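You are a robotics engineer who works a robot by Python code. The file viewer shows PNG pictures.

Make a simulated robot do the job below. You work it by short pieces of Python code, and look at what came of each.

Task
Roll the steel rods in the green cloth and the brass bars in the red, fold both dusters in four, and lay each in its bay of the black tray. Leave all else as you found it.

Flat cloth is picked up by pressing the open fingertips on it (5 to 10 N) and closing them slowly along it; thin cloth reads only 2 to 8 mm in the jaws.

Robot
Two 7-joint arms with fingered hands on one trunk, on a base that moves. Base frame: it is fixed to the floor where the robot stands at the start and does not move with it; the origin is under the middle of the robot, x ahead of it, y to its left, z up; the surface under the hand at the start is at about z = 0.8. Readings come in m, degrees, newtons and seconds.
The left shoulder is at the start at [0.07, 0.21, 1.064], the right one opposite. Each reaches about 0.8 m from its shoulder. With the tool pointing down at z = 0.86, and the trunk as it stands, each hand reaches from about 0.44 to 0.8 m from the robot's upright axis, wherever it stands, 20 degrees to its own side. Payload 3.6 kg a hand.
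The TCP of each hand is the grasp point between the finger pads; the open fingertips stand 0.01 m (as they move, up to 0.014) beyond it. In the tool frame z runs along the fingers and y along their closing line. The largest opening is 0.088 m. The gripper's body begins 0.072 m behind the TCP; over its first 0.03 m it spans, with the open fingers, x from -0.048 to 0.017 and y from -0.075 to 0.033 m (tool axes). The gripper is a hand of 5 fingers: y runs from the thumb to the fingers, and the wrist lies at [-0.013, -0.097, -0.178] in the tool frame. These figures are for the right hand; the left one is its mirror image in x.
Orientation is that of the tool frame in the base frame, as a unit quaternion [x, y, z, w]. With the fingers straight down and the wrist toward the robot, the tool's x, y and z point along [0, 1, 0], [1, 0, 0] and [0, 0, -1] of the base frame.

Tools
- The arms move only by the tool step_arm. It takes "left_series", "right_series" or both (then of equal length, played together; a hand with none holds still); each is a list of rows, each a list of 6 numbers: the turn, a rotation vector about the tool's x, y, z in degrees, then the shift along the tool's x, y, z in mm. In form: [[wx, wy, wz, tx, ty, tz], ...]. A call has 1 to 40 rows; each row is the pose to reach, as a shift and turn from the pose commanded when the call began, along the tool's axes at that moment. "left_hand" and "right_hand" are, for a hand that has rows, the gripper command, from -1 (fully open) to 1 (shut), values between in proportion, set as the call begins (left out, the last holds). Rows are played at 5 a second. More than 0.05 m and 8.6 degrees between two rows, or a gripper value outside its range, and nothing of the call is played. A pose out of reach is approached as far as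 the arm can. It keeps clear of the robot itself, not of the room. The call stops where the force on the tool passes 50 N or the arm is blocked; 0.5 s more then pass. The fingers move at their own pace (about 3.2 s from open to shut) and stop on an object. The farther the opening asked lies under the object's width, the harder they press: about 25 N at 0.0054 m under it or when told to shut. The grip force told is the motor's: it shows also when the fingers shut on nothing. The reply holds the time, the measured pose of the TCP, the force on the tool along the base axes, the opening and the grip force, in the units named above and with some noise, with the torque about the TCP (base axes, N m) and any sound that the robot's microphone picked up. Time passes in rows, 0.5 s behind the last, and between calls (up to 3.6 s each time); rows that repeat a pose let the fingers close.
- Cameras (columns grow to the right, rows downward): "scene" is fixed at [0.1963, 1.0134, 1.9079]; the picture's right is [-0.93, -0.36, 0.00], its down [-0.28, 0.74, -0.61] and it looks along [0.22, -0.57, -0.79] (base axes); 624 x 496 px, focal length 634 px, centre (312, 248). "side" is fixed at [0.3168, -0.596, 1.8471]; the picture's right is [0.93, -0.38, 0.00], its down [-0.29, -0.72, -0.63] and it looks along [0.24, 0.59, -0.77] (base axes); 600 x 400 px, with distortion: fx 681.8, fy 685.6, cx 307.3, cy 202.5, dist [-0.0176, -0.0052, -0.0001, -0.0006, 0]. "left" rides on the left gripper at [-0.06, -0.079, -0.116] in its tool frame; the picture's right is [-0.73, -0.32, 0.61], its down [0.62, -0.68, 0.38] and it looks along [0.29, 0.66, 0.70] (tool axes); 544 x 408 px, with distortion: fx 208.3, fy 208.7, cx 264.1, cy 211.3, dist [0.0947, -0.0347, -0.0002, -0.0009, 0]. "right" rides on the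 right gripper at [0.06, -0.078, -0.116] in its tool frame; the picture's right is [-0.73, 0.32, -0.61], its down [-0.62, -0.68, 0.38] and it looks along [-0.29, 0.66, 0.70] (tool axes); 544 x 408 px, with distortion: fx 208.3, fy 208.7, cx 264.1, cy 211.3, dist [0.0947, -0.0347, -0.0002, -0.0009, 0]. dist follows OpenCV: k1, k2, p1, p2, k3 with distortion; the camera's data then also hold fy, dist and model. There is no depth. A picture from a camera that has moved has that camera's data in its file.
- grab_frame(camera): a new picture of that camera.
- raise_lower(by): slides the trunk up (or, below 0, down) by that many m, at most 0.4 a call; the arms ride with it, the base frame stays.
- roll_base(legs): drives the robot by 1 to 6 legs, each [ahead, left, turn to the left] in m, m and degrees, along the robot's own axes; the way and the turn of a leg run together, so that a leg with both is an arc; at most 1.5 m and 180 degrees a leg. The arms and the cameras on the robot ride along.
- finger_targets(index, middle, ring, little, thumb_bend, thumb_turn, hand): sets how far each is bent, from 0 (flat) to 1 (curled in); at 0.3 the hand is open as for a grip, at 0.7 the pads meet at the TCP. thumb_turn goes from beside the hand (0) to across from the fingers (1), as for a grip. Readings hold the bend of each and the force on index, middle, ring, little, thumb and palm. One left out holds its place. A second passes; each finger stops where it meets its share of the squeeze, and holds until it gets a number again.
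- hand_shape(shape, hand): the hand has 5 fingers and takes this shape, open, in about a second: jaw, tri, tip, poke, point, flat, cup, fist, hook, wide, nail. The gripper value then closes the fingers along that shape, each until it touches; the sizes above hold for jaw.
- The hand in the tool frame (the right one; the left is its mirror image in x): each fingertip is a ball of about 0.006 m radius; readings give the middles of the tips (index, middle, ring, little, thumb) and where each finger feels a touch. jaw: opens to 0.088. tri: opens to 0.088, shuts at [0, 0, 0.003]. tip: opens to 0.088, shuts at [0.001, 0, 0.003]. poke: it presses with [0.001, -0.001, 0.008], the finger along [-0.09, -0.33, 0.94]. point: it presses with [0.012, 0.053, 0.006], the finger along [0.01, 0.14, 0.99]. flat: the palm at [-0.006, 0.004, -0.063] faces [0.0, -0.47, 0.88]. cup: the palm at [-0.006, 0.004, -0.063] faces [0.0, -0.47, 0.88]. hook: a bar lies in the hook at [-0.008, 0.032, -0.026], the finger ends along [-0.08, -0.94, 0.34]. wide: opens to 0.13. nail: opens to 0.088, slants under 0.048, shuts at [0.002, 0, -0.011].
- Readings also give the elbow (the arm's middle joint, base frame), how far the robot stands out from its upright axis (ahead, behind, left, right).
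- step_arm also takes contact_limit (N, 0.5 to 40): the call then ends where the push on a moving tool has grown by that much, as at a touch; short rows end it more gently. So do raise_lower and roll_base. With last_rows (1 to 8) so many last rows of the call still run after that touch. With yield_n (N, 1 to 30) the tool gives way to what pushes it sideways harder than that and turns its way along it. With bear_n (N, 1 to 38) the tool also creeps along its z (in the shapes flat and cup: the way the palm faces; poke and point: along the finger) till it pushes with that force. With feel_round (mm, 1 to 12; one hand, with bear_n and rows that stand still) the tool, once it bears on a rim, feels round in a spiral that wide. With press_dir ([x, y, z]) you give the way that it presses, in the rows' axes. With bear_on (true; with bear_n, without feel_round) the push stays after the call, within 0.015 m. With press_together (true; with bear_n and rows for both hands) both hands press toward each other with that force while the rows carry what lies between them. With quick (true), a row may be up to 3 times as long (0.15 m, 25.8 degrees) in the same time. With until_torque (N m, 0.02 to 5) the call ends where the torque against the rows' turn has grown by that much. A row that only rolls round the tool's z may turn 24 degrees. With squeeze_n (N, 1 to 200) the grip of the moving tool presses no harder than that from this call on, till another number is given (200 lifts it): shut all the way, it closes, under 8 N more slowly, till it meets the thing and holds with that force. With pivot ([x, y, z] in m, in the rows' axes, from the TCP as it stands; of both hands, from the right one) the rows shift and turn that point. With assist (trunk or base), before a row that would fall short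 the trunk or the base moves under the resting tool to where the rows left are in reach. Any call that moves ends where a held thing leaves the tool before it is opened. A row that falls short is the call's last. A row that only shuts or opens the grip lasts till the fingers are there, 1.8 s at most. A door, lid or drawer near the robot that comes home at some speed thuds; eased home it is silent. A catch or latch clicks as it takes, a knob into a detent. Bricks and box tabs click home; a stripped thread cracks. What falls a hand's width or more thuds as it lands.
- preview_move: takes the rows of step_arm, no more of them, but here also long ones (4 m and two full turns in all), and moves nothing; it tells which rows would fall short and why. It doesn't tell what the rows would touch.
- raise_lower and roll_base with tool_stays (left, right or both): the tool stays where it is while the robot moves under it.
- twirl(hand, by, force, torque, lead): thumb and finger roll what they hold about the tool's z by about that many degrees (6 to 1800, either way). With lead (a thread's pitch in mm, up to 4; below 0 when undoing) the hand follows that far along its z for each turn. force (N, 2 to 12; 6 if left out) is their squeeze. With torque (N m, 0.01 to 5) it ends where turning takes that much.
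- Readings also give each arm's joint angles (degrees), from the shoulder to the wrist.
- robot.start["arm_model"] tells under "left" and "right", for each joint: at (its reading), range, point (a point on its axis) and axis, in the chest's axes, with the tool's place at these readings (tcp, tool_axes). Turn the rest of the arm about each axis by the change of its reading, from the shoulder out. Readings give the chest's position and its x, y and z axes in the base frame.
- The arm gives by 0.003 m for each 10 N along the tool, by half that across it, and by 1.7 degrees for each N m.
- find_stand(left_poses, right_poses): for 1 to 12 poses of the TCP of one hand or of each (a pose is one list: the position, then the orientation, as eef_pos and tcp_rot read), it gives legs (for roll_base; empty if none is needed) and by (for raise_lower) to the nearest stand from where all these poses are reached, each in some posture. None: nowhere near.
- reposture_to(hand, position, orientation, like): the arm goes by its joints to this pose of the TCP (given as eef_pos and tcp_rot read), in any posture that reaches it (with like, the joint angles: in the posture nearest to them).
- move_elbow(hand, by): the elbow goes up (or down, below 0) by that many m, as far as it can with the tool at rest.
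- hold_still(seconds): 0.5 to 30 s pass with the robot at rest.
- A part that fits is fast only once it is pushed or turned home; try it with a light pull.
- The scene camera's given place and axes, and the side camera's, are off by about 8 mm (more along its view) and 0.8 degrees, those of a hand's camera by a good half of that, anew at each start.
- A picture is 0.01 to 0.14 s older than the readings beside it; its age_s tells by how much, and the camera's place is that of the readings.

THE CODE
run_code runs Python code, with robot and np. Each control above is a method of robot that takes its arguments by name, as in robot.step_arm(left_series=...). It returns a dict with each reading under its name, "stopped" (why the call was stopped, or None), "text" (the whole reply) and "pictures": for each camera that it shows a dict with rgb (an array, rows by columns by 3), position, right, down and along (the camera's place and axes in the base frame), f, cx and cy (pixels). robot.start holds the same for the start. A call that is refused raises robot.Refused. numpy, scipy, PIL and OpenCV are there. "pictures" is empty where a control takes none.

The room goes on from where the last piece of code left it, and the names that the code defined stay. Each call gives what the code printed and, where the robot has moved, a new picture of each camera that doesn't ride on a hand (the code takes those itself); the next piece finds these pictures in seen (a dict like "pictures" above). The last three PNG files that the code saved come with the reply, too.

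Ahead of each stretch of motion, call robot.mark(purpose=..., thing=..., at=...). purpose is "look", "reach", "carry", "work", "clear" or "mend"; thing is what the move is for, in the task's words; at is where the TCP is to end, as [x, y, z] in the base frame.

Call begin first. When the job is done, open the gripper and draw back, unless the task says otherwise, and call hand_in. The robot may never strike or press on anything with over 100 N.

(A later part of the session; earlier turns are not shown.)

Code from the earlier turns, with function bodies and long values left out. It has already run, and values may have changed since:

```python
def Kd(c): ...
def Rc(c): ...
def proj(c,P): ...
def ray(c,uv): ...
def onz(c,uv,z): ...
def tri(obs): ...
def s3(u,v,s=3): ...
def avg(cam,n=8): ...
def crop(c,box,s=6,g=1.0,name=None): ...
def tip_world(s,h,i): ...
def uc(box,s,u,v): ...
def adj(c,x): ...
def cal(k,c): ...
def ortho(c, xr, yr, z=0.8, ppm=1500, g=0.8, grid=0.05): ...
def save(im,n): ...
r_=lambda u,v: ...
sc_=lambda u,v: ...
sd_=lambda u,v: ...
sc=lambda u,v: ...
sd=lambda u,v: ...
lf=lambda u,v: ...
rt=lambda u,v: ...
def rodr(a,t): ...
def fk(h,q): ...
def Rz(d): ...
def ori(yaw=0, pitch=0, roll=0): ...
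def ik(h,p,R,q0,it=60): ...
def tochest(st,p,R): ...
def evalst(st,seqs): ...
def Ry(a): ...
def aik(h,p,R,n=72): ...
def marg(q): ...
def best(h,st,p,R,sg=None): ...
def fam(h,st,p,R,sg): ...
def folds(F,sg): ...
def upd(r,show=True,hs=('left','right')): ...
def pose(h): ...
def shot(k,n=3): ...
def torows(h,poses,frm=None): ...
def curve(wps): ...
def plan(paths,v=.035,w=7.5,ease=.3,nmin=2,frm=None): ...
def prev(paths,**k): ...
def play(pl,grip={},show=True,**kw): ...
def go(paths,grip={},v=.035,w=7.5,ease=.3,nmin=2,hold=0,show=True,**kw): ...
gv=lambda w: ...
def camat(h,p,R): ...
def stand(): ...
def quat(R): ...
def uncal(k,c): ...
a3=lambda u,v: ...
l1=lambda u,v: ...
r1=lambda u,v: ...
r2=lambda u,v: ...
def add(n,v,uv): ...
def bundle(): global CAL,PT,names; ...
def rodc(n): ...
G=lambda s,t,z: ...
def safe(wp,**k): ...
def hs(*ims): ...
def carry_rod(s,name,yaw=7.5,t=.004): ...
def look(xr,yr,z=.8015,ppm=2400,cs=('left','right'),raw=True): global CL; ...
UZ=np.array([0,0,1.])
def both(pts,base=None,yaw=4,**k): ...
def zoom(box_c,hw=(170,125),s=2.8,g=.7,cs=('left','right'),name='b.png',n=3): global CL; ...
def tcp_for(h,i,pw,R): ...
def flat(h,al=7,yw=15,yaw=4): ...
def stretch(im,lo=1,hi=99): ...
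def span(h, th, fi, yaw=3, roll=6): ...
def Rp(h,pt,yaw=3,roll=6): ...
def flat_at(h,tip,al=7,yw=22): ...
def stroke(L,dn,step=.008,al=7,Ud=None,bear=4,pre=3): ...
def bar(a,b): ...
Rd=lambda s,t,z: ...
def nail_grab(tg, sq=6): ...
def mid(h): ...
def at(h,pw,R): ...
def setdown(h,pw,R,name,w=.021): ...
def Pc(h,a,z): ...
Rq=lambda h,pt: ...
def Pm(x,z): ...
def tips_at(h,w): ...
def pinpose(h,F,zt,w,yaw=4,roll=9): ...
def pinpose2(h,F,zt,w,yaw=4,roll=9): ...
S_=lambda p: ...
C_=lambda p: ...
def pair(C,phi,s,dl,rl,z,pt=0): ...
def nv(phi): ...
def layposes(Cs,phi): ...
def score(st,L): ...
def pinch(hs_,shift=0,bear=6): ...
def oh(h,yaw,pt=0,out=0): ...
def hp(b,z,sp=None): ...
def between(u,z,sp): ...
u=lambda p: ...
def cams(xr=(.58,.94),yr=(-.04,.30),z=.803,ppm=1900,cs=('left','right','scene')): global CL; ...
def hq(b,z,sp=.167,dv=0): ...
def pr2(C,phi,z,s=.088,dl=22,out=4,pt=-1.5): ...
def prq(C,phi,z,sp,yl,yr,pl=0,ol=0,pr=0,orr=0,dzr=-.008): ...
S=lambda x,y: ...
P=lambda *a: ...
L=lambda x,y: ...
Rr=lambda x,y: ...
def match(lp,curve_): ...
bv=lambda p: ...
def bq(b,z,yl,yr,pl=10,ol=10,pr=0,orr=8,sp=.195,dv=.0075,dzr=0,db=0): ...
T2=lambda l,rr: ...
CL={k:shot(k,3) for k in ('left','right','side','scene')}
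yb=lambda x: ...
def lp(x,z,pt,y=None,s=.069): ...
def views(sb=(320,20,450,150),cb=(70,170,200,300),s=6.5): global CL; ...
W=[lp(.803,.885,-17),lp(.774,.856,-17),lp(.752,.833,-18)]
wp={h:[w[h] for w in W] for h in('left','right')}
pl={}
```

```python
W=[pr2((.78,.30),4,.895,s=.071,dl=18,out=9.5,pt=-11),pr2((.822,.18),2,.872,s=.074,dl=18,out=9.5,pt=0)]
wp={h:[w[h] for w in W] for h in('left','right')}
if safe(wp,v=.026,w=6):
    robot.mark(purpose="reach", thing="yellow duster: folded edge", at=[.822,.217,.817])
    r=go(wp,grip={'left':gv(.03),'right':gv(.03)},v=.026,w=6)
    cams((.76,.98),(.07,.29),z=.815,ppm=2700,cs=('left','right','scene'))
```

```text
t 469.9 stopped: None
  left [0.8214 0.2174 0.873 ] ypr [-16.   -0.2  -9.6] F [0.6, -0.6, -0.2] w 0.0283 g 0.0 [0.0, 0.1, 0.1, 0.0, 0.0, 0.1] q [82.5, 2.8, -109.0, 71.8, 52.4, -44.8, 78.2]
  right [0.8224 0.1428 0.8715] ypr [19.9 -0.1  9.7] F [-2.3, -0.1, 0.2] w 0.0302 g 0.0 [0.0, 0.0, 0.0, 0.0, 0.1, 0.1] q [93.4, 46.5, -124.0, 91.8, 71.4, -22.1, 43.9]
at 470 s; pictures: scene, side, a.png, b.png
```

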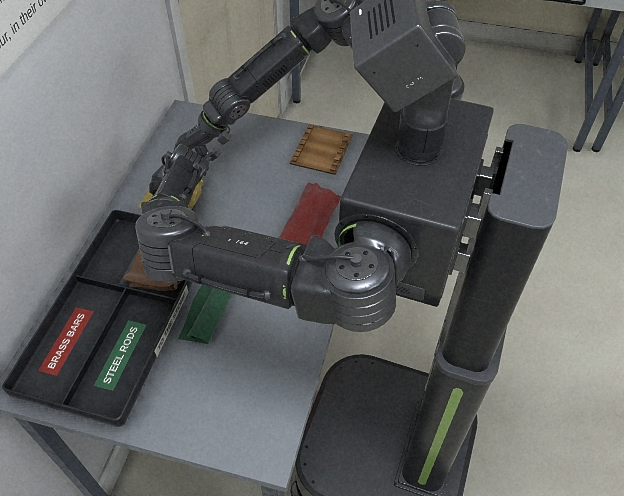

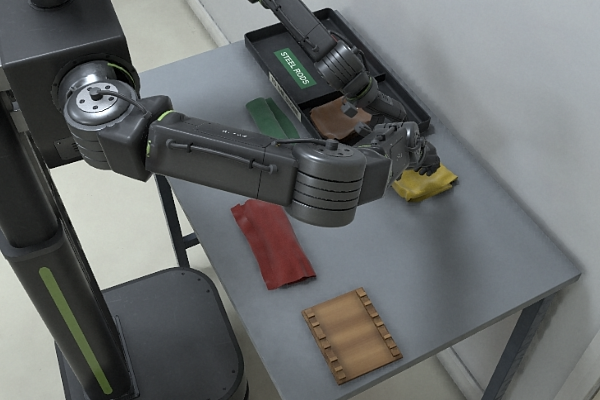

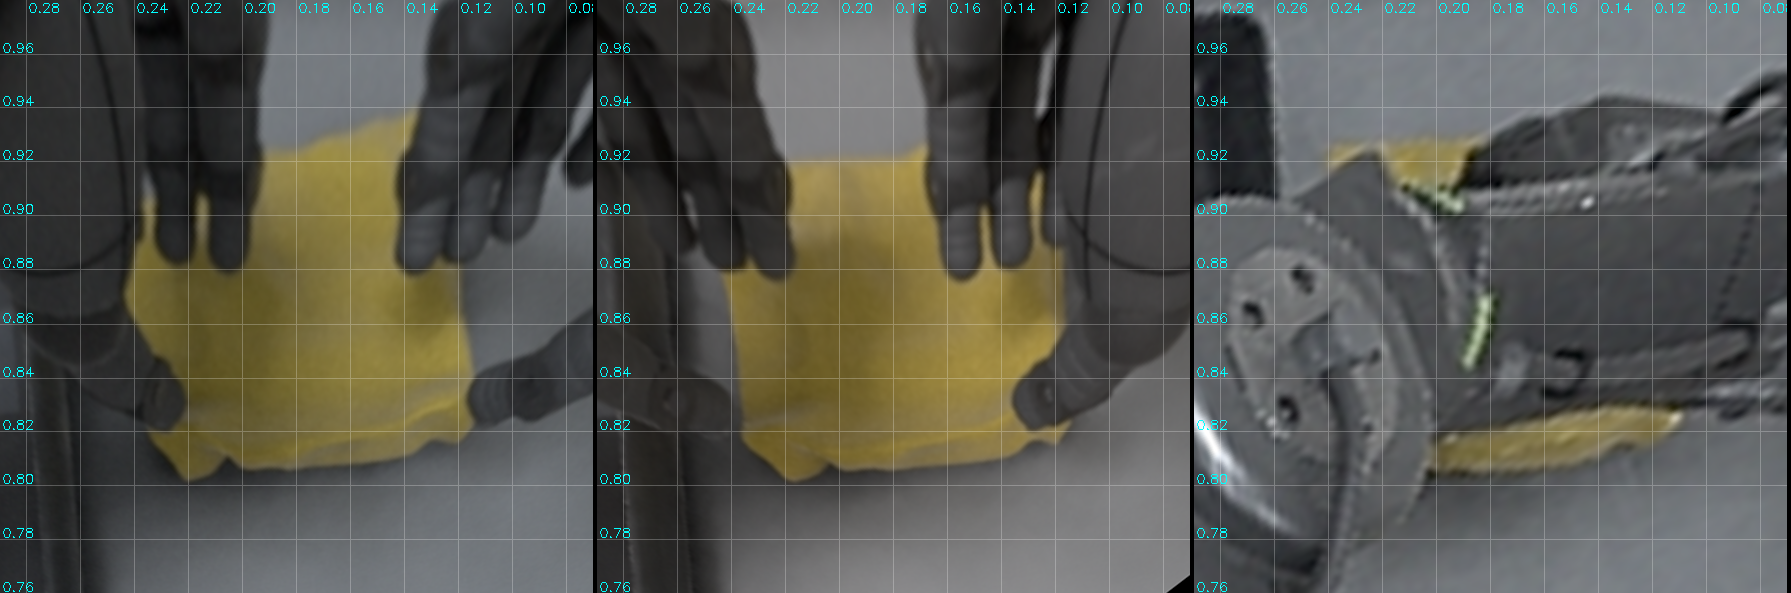

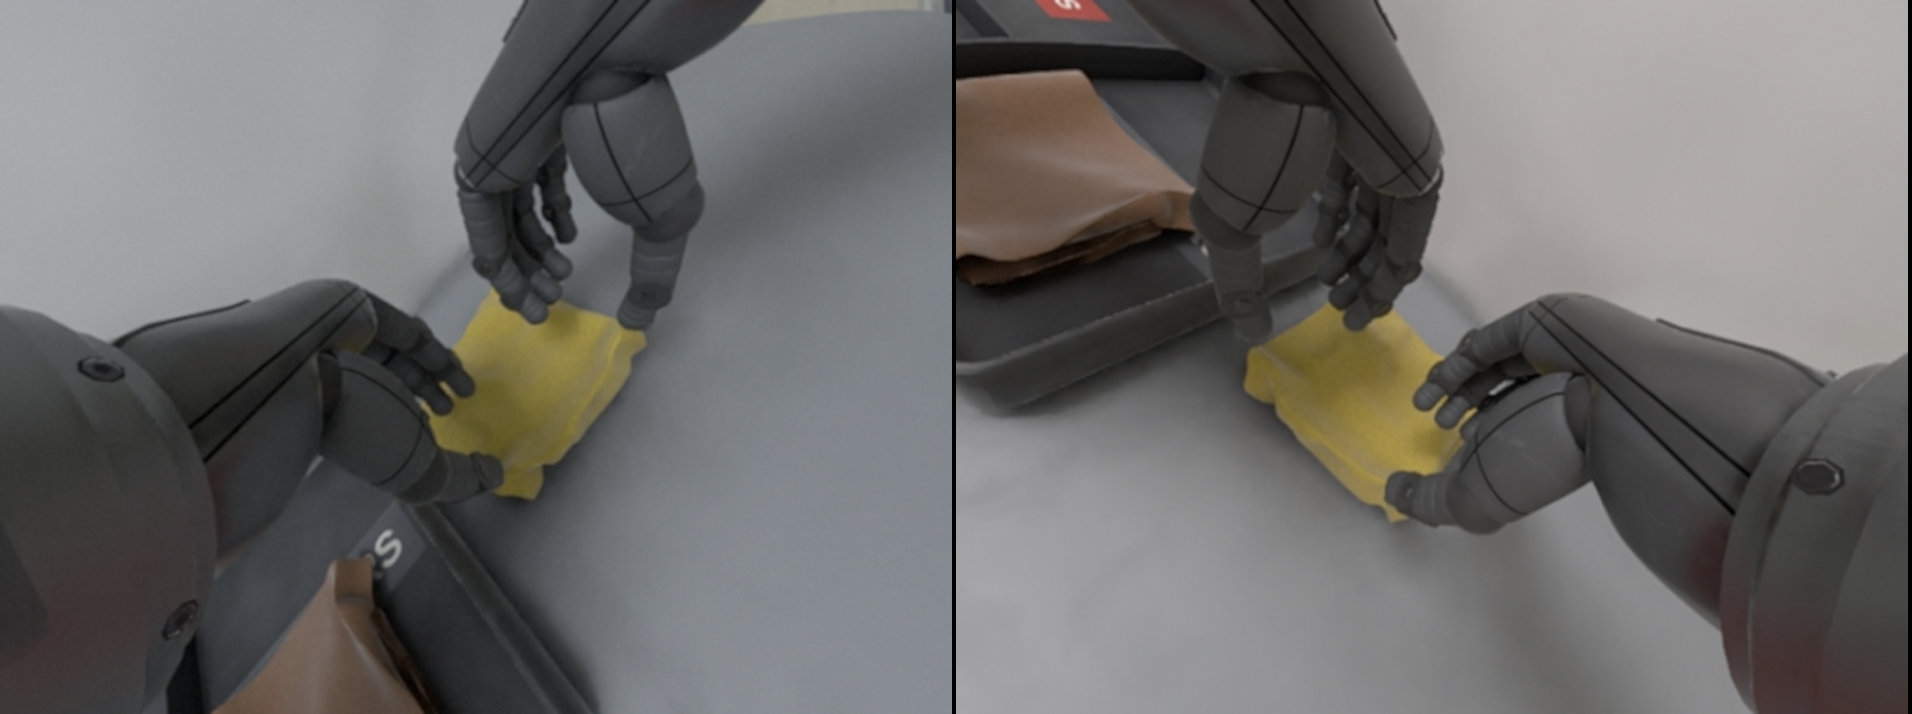

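```python
print(T2((608,365),(1378,478)),T2((535,440),(1285,395)))
w=pr2((.8175,.177),8,.8138,s=.073,dl=18,out=9.5,pt=0)
wp={h:[w[h]] for h in w}
if safe(wp,v=.012,w=5):
    r=go(wp,v=.012,w=5,hold=1)
    for h in w: print([tip_world(r,h,i).round(4) for i in (0,1,2,4)])
    zoom(P(.82,.177,.81),hw=(150,115),s=3.0)
```

```text
(array([0.8259, 0.1395, 0.812 ]), [array([-0.8, -0.6]), array([-0.7,  0.7])]) (array([0.807 , 0.1987, 0.8405]), [array([3., 2.]), array([ 2.6, -2.8])])
t 472.0 stopped: None
  left [0.8124 0.2129 0.8143] ypr [-10.1  -0.   -9.4] F [0.5, -0.5, 2.8] w 0.0286 g 0.0 [0.1, 0.0, 0.0, 0.0, 0.0, 0.0] q [74.7, -1.1, -110.2, 65.4, 43.5, -45.7, 86.9]
  right [0.823  0.1401 0.8144] ypr [26.   0.3  9.1] F [-1.4, -0.5, 1.1] w 0.0302 g 0.1 [0.1, 0.0, 0.1, 0.0, 0.1, 0.0] q [83.9, 43.2, -121.5, 82.0, 85.1, -16.4, 21.7]
[array([0.8321, 0.2039, 0.8127]), array([0.835 , 0.2177, 0.8104]), array([0.8374, 0.2317, 0.8096]), array([0.7913, 0.2156, 0.8107])]
[array([0.8387, 0.1543, 0.8124]), array([0.845 , 0.1415, 0.8102]), array([0.8508, 0.1296, 0.8103]), array([0.8033, 0.1312, 0.8126])]
left box 146 95 s 3.0
right box 82 100 s 3.0
at 472 s; pictures: scene, side, b.png
```

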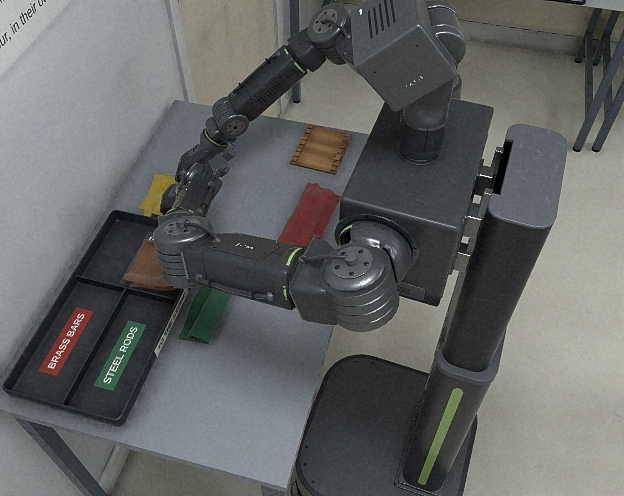

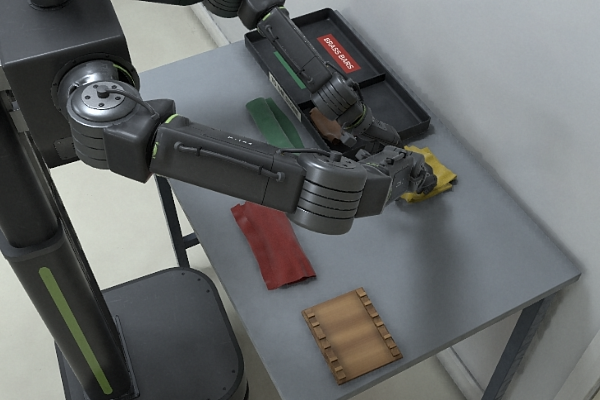

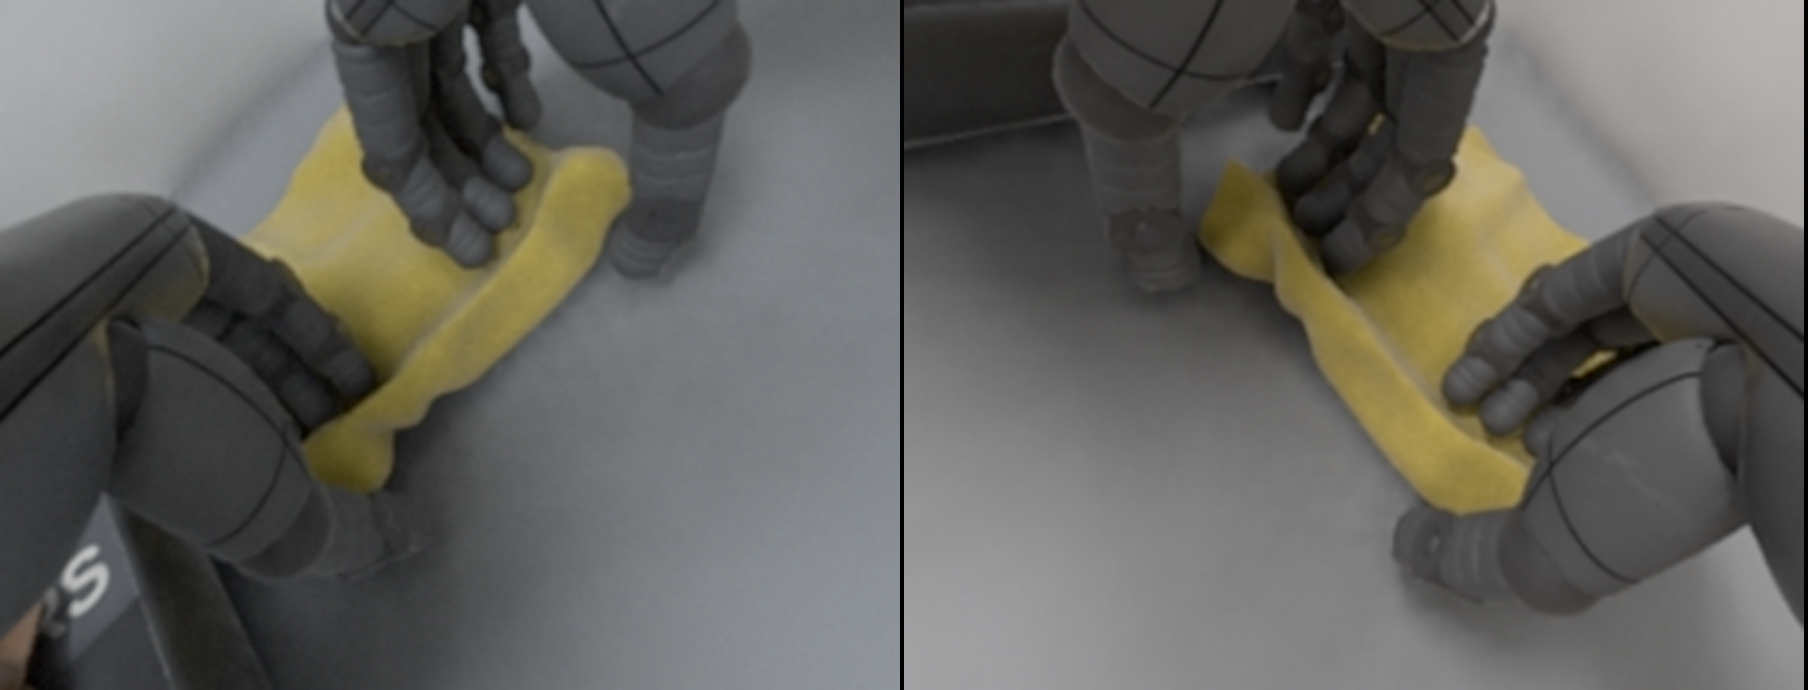

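```python
robot.mark(purpose="reach", thing="yellow duster: grip the folded edge", at=[.822,.213,.814])
n8=nv(8)[0]
pl={h:[(pose(h)[0]+n8*d-UZ*.0005,pose(h)[1]) for d in(.001,.003,.005,.007,.009,.01,.01,.01,.01,.01)] for h in('left','right')}
r=play(pl,grip={'left':1,'right':1},squeeze_n=10)
print(r['left_fingertips'],r['right_fingertips'])
zoom(P(.82,.177,.81),hw=(150,115),s=3.0)
```

```text
t 474.3 stopped: None
  left [0.8213 0.2126 0.8156] ypr [-10.2  -0.   -9.6] F [0.5, -5.4, 4.0] w 0.0 g 9.8 [0.1, 0.0, 0.0, 0.0, 0.0, 0.0] q [72.4, -1.3, -106.3, 62.1, 43.4, -45.6, 82.0]
  right [0.8325 0.1425 0.8152] ypr [26.   0.3  9.3] F [-1.7, 4.7, 5.2] w 0.0 g 10.2 [0.0, 0.0, 0.1, 0.0, 0.1, 0.0] q [82.7, 41.8, -119.8, 78.9, 90.0, -17.1, 16.5]
[[-0.0044, 0.0056, 0.0047], [0.0103, 0.0051, 0.004], [0.0226, -0.0004, 0.0004], [0.0361, -0.0001, -0.0104], [0.0004, -0.0055, 0.004]] [[0.0049, 0.0028, 0.0046], [-0.0097, 0.004, 0.0041], [-0.0229, -0.002, -0.0004], [-0.0363, 0.0016, -0.0096], [0.0, -0.0098, 0.0041]]
left box 153 102 s 3.0
right box 73 108 s 3.0
at 474 s; pictures: scene, side, b.png
```

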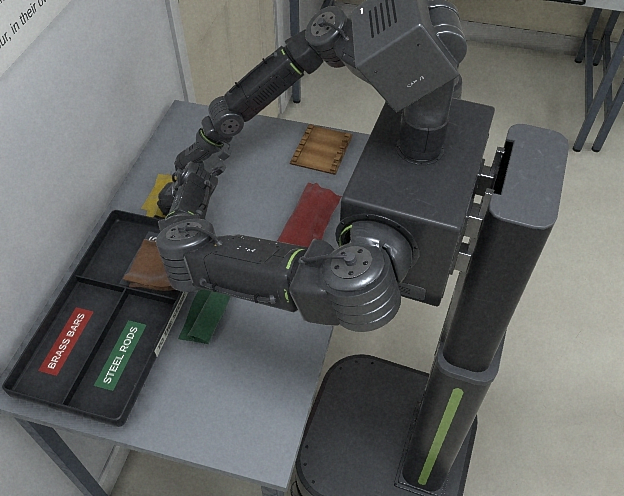

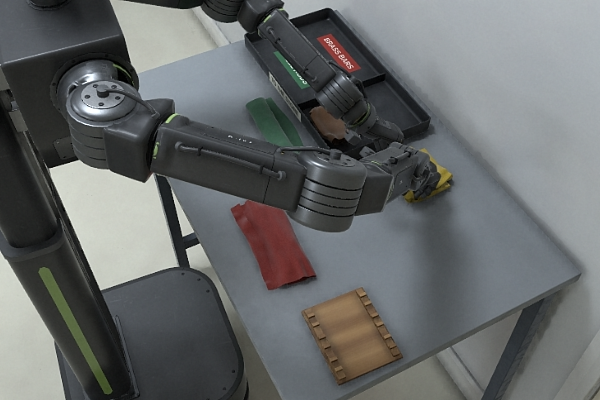

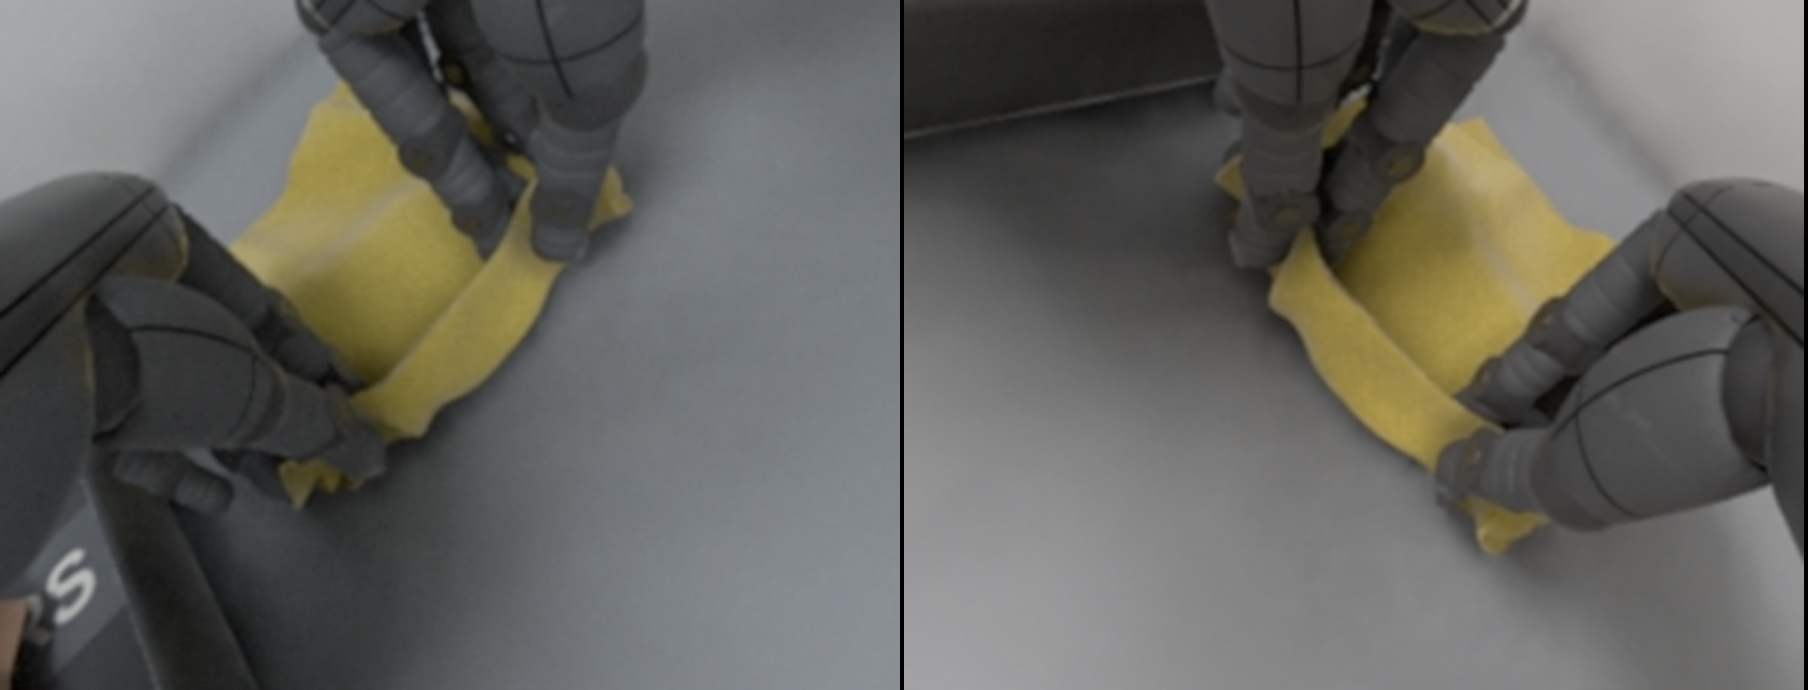

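```python
def lq(x,y,z,pt,phi=5,s=.068): return pr2((x,y),phi,z,s=s,dl=18,out=9.5,pt=pt)
W=[lq(.836,.178,.845,0,8),lq(.862,.181,.91,-3,8),lq(.885,.205,.975,-8,7),lq(.915,.29,.992,-14,6),lq(.94,.363,.972,-22)]
wp={h:[w[h] for w in W] for h in('left','right')}
if safe(wp,v=.02,w=5):
    robot.mark(purpose="carry", thing="yellow duster into the DUSTERS bay", at=[.825,.39,.842])
    r=go(wp,v=.02,w=5)
    views((330,20,460,150),(60,160,190,290))
```

```text
t 480.8 stopped: None
  left [0.9371 0.3993 0.97  ] ypr [ -8.9 -21.6 -10.2] F [0.5, -0.7, 0.6] w 0.0 g 9.6 [0.0, 0.0, 0.0, 0.1, 0.0, 0.0] q [83.0, 29.7, -98.5, 81.0, 30.8, -35.7, 78.8]
  right [0.943  0.3283 0.9709] ypr [ 18.9 -21.8  10.1] F [-1.4, 0.1, 0.0] w 0.0 g 9.9 [0.0, 0.0, 0.0, 0.0, 0.1, 0.1] q [86.0, 21.9, -103.5, 72.5, 40.4, -25.7, 70.4]
at 481 s; pictures: scene, side, b.png, a.png
```

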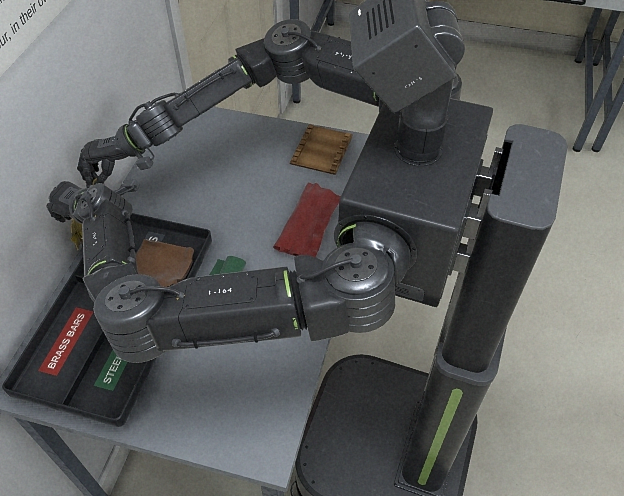

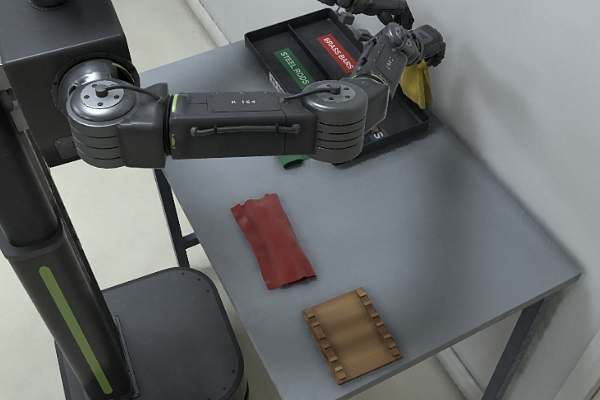

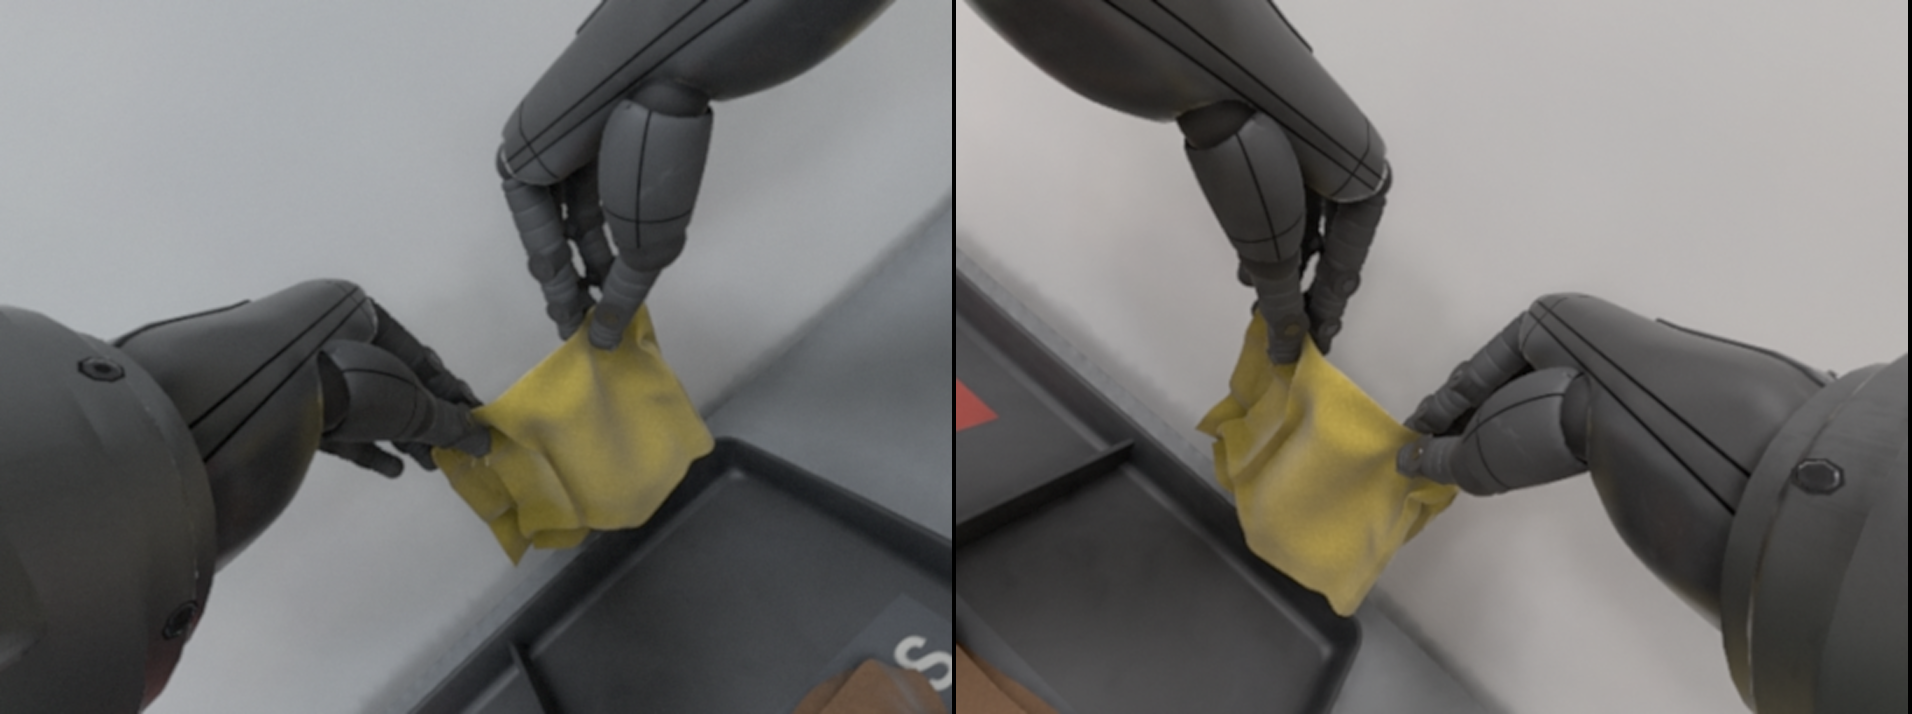

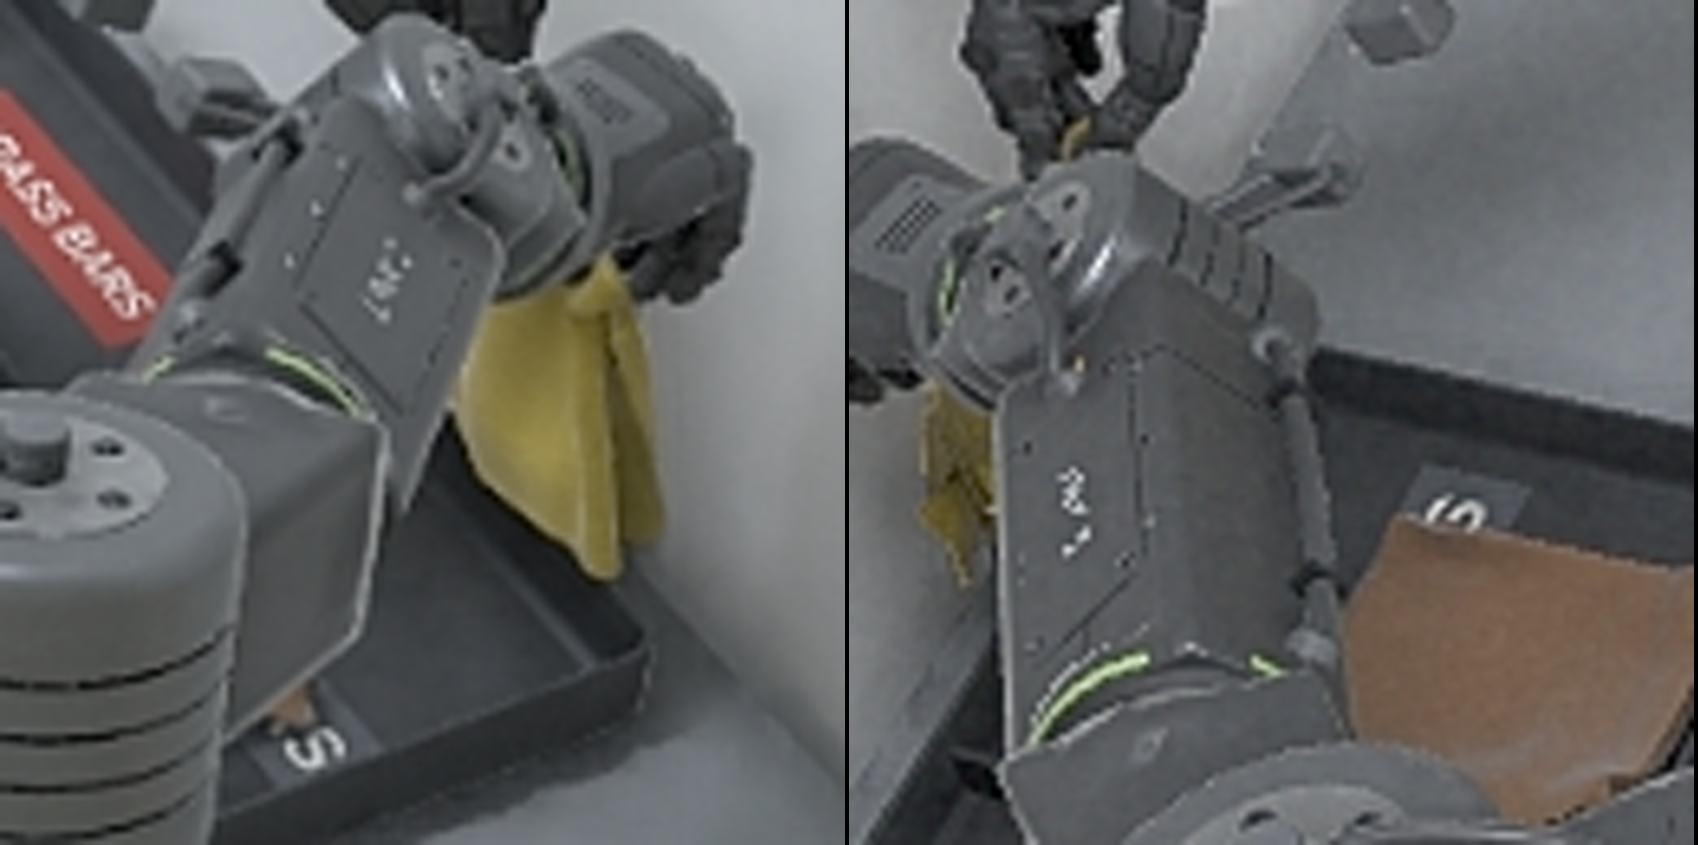

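```python
print('nearR',tri([(CL['left'],u((713,445))),(CL['right'],u((1345-956,615))),(CL['side'],(330+605/6.5,20+578/6.5))]))
print('mid',T2((640,525),(1250,548)));print('L',T2((535,547),(1213,455)));print('Lfar',T2((516,565),(1197,428)))
print('traycorner',tri([(CL['left'],u((722,438))),(CL['right'],u((1360-956,622))),(CL['side'],(330+648/6.5,20+640/6.5))]))
print('div',T2((512,645),(1132,442)))
```

```text
nearR (array([0.9467, 0.2973, 0.8519]), [array([-0.6, -0.9]), array([-0.8,  0.5]), array([-0.1,  0.1])])
mid (array([0.9376, 0.3594, 0.8457]), [array([-0.4, -0.4]), array([-0.4,  0.5])])
L (array([0.9557, 0.4165, 0.8548]), [array([1.7, 1.6]), array([ 1.5, -1.9])])
Lfar (array([0.9496, 0.4305, 0.8654]), [array([-0.5, -0.6]), array([-0.6,  0.5])])
traycorner (array([0.9598, 0.284 , 0.8334]), [array([-1.5, -0.3]), array([-1.4,  3.5]), array([ 0.7, -0.6])])
div (array([0.9505, 0.4693, 0.8091]), [array([-0.7, -1.1]), array([-1. ,  0.8])])
at 481 s; pictures: none, as the robot has not moved
```

```python
yy=lambda x:.371+(x-.94)*.087
W=[lq(x,yy(x),z,pt) for x,z,pt in[(.93,.945,-22),(.915,.924,-22),(.878,.906,-21),(.848,.874,-21),(.826,.844,-24)]]
wp={h:[w[h] for w in W] for h in('left','right')}
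if safe(wp,v=.012,w=5):
    r=go(wp,v=.012,w=5)
    views((310,40,440,170),(75,175,205,305))
```

```text
t 485.7 stopped: None
  left [0.8227 0.395  0.8442] ypr [ -8.8 -23.6 -10.3] F [1.2, 0.1, 0.9] w 0.0 g 9.8 [0.0, 0.1, 0.0, 0.1, 0.1, 0.0] q [59.7, 36.4, -94.2, 97.9, -5.5, -45.7, 98.0]
  right [0.8288 0.3266 0.8448] ypr [ 18.9 -23.5  10.5] F [-0.7, -0.5, 0.4] w 0.0 g 10.1 [0.1, 0.1, 0.1, 0.0, 0.0, 0.0] q [59.7, 30.7, -92.4, 91.8, -1.2, -36.6, 89.4]
at 486 s; pictures: scene, side, b.png, a.png
```

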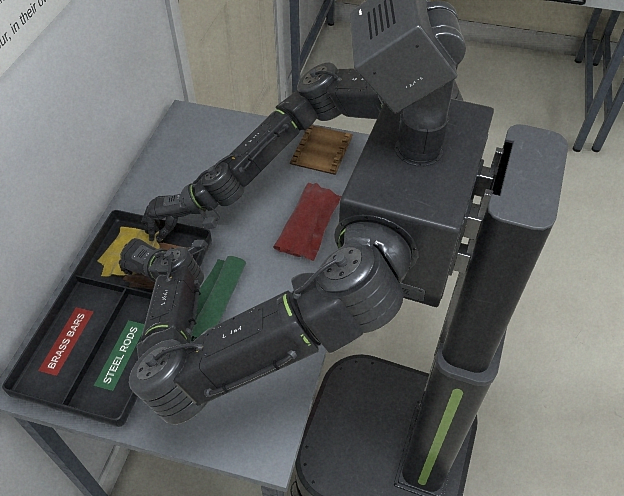

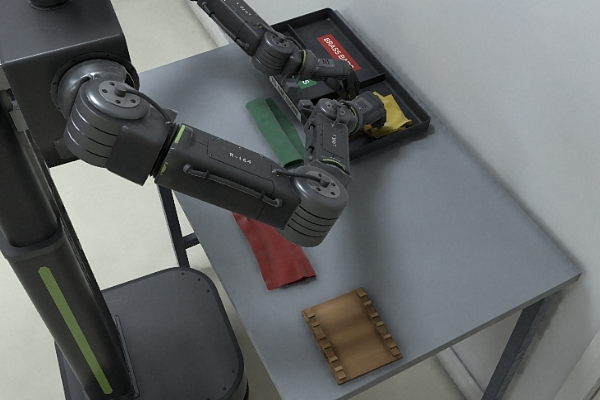

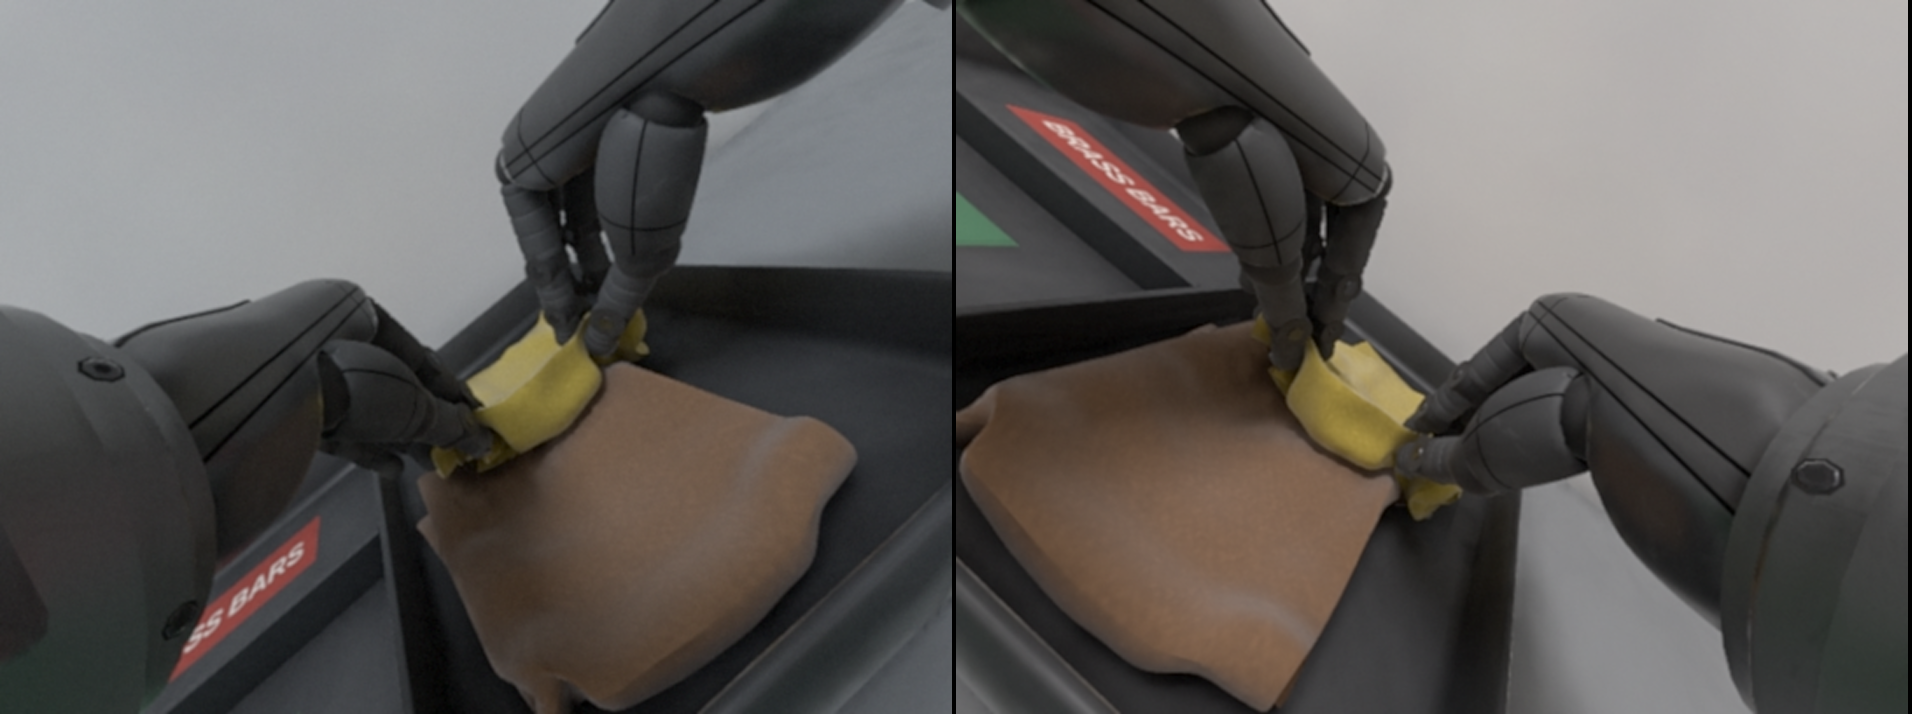

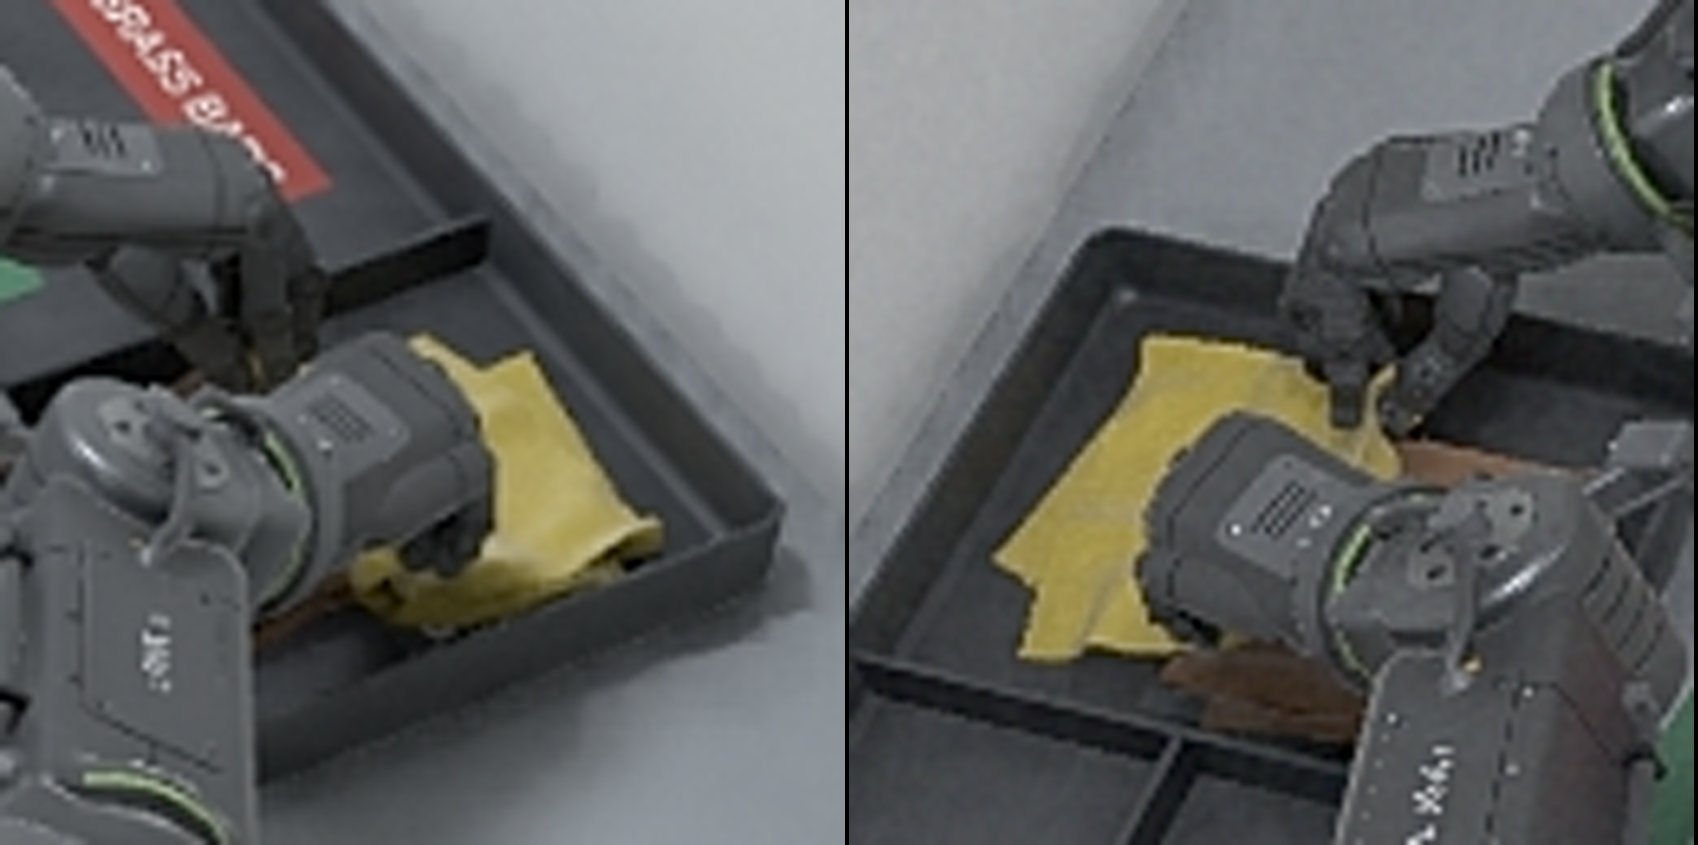

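```python
w=lq(.819,yy(.819)+.003,.834,-35)
wp={h:[w[h]] for h in w}
if safe(wp,v=.008,w=4):
    r=go(wp,v=.008,w=4,contact_limit=8)
    robot.mark(purpose="clear", thing="yellow duster: let go", at=[.80,.40,.88])
    pl={}
    for h in('left','right'):
        p,R=pose(h);y=R[:,1];z=R[:,2]
        pl[h]=[(p+y*a-z*b+UZ*c,R) for a,b,c in[(0,0,0),(.002,0,0),(.005,0,0),(.008,.001,0),(.009,.006,0),(.009,.015,.001),(.009,.028,.006),(.009,.04,.016)]]
    r=play(pl,grip={'left':gv(.02),'right':gv(.02)})
    views((300,40,430,170),(75,175,205,305))
```

```text
t 488.0 stopped: None
  left [0.8152 0.3967 0.8338] ypr [ -6.6 -34.4 -11.4] F [1.2, 0.0, 1.2] w 0.0 g 10.0 [0.1, 0.0, 0.0, 0.0, 0.0, 0.1] q [50.4, 36.5, -90.9, 97.1, -29.1, -48.1, 109.7]
  right [0.8225 0.3297 0.8332] ypr [ 16.6 -34.6  11.5] F [-0.9, -0.3, 0.2] w 0.0 g 10.3 [0.0, 0.1, 0.0, 0.0, 0.0, 0.1] q [46.9, 30.2, -83.8, 90.8, -28.4, -36.2, 101.1]
t 490.7 stopped: None
  left [0.8021 0.4068 0.8872] ypr [ -6.6 -34.4 -11.4] F [0.9, -0.6, 1.4] w 0.021 g 0.1 [0.0, 0.0, 0.1, 0.0, 0.0, 0.0] q [54.9, 42.3, -90.8, 108.8, -21.3, -52.4, 103.9]
  right [0.8104 0.3178 0.8863] ypr [ 16.5 -34.5  11.5] F [-1.5, -0.2, -0.3] w 0.0202 g 0.1 [0.1, 0.1, 0.0, 0.0, 0.0, 0.0] q [52.3, 36.2, -85.3, 102.7, -18.9, -41.8, 95.8]
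at 491 s; pictures: scene, side, b.png, a.png
```

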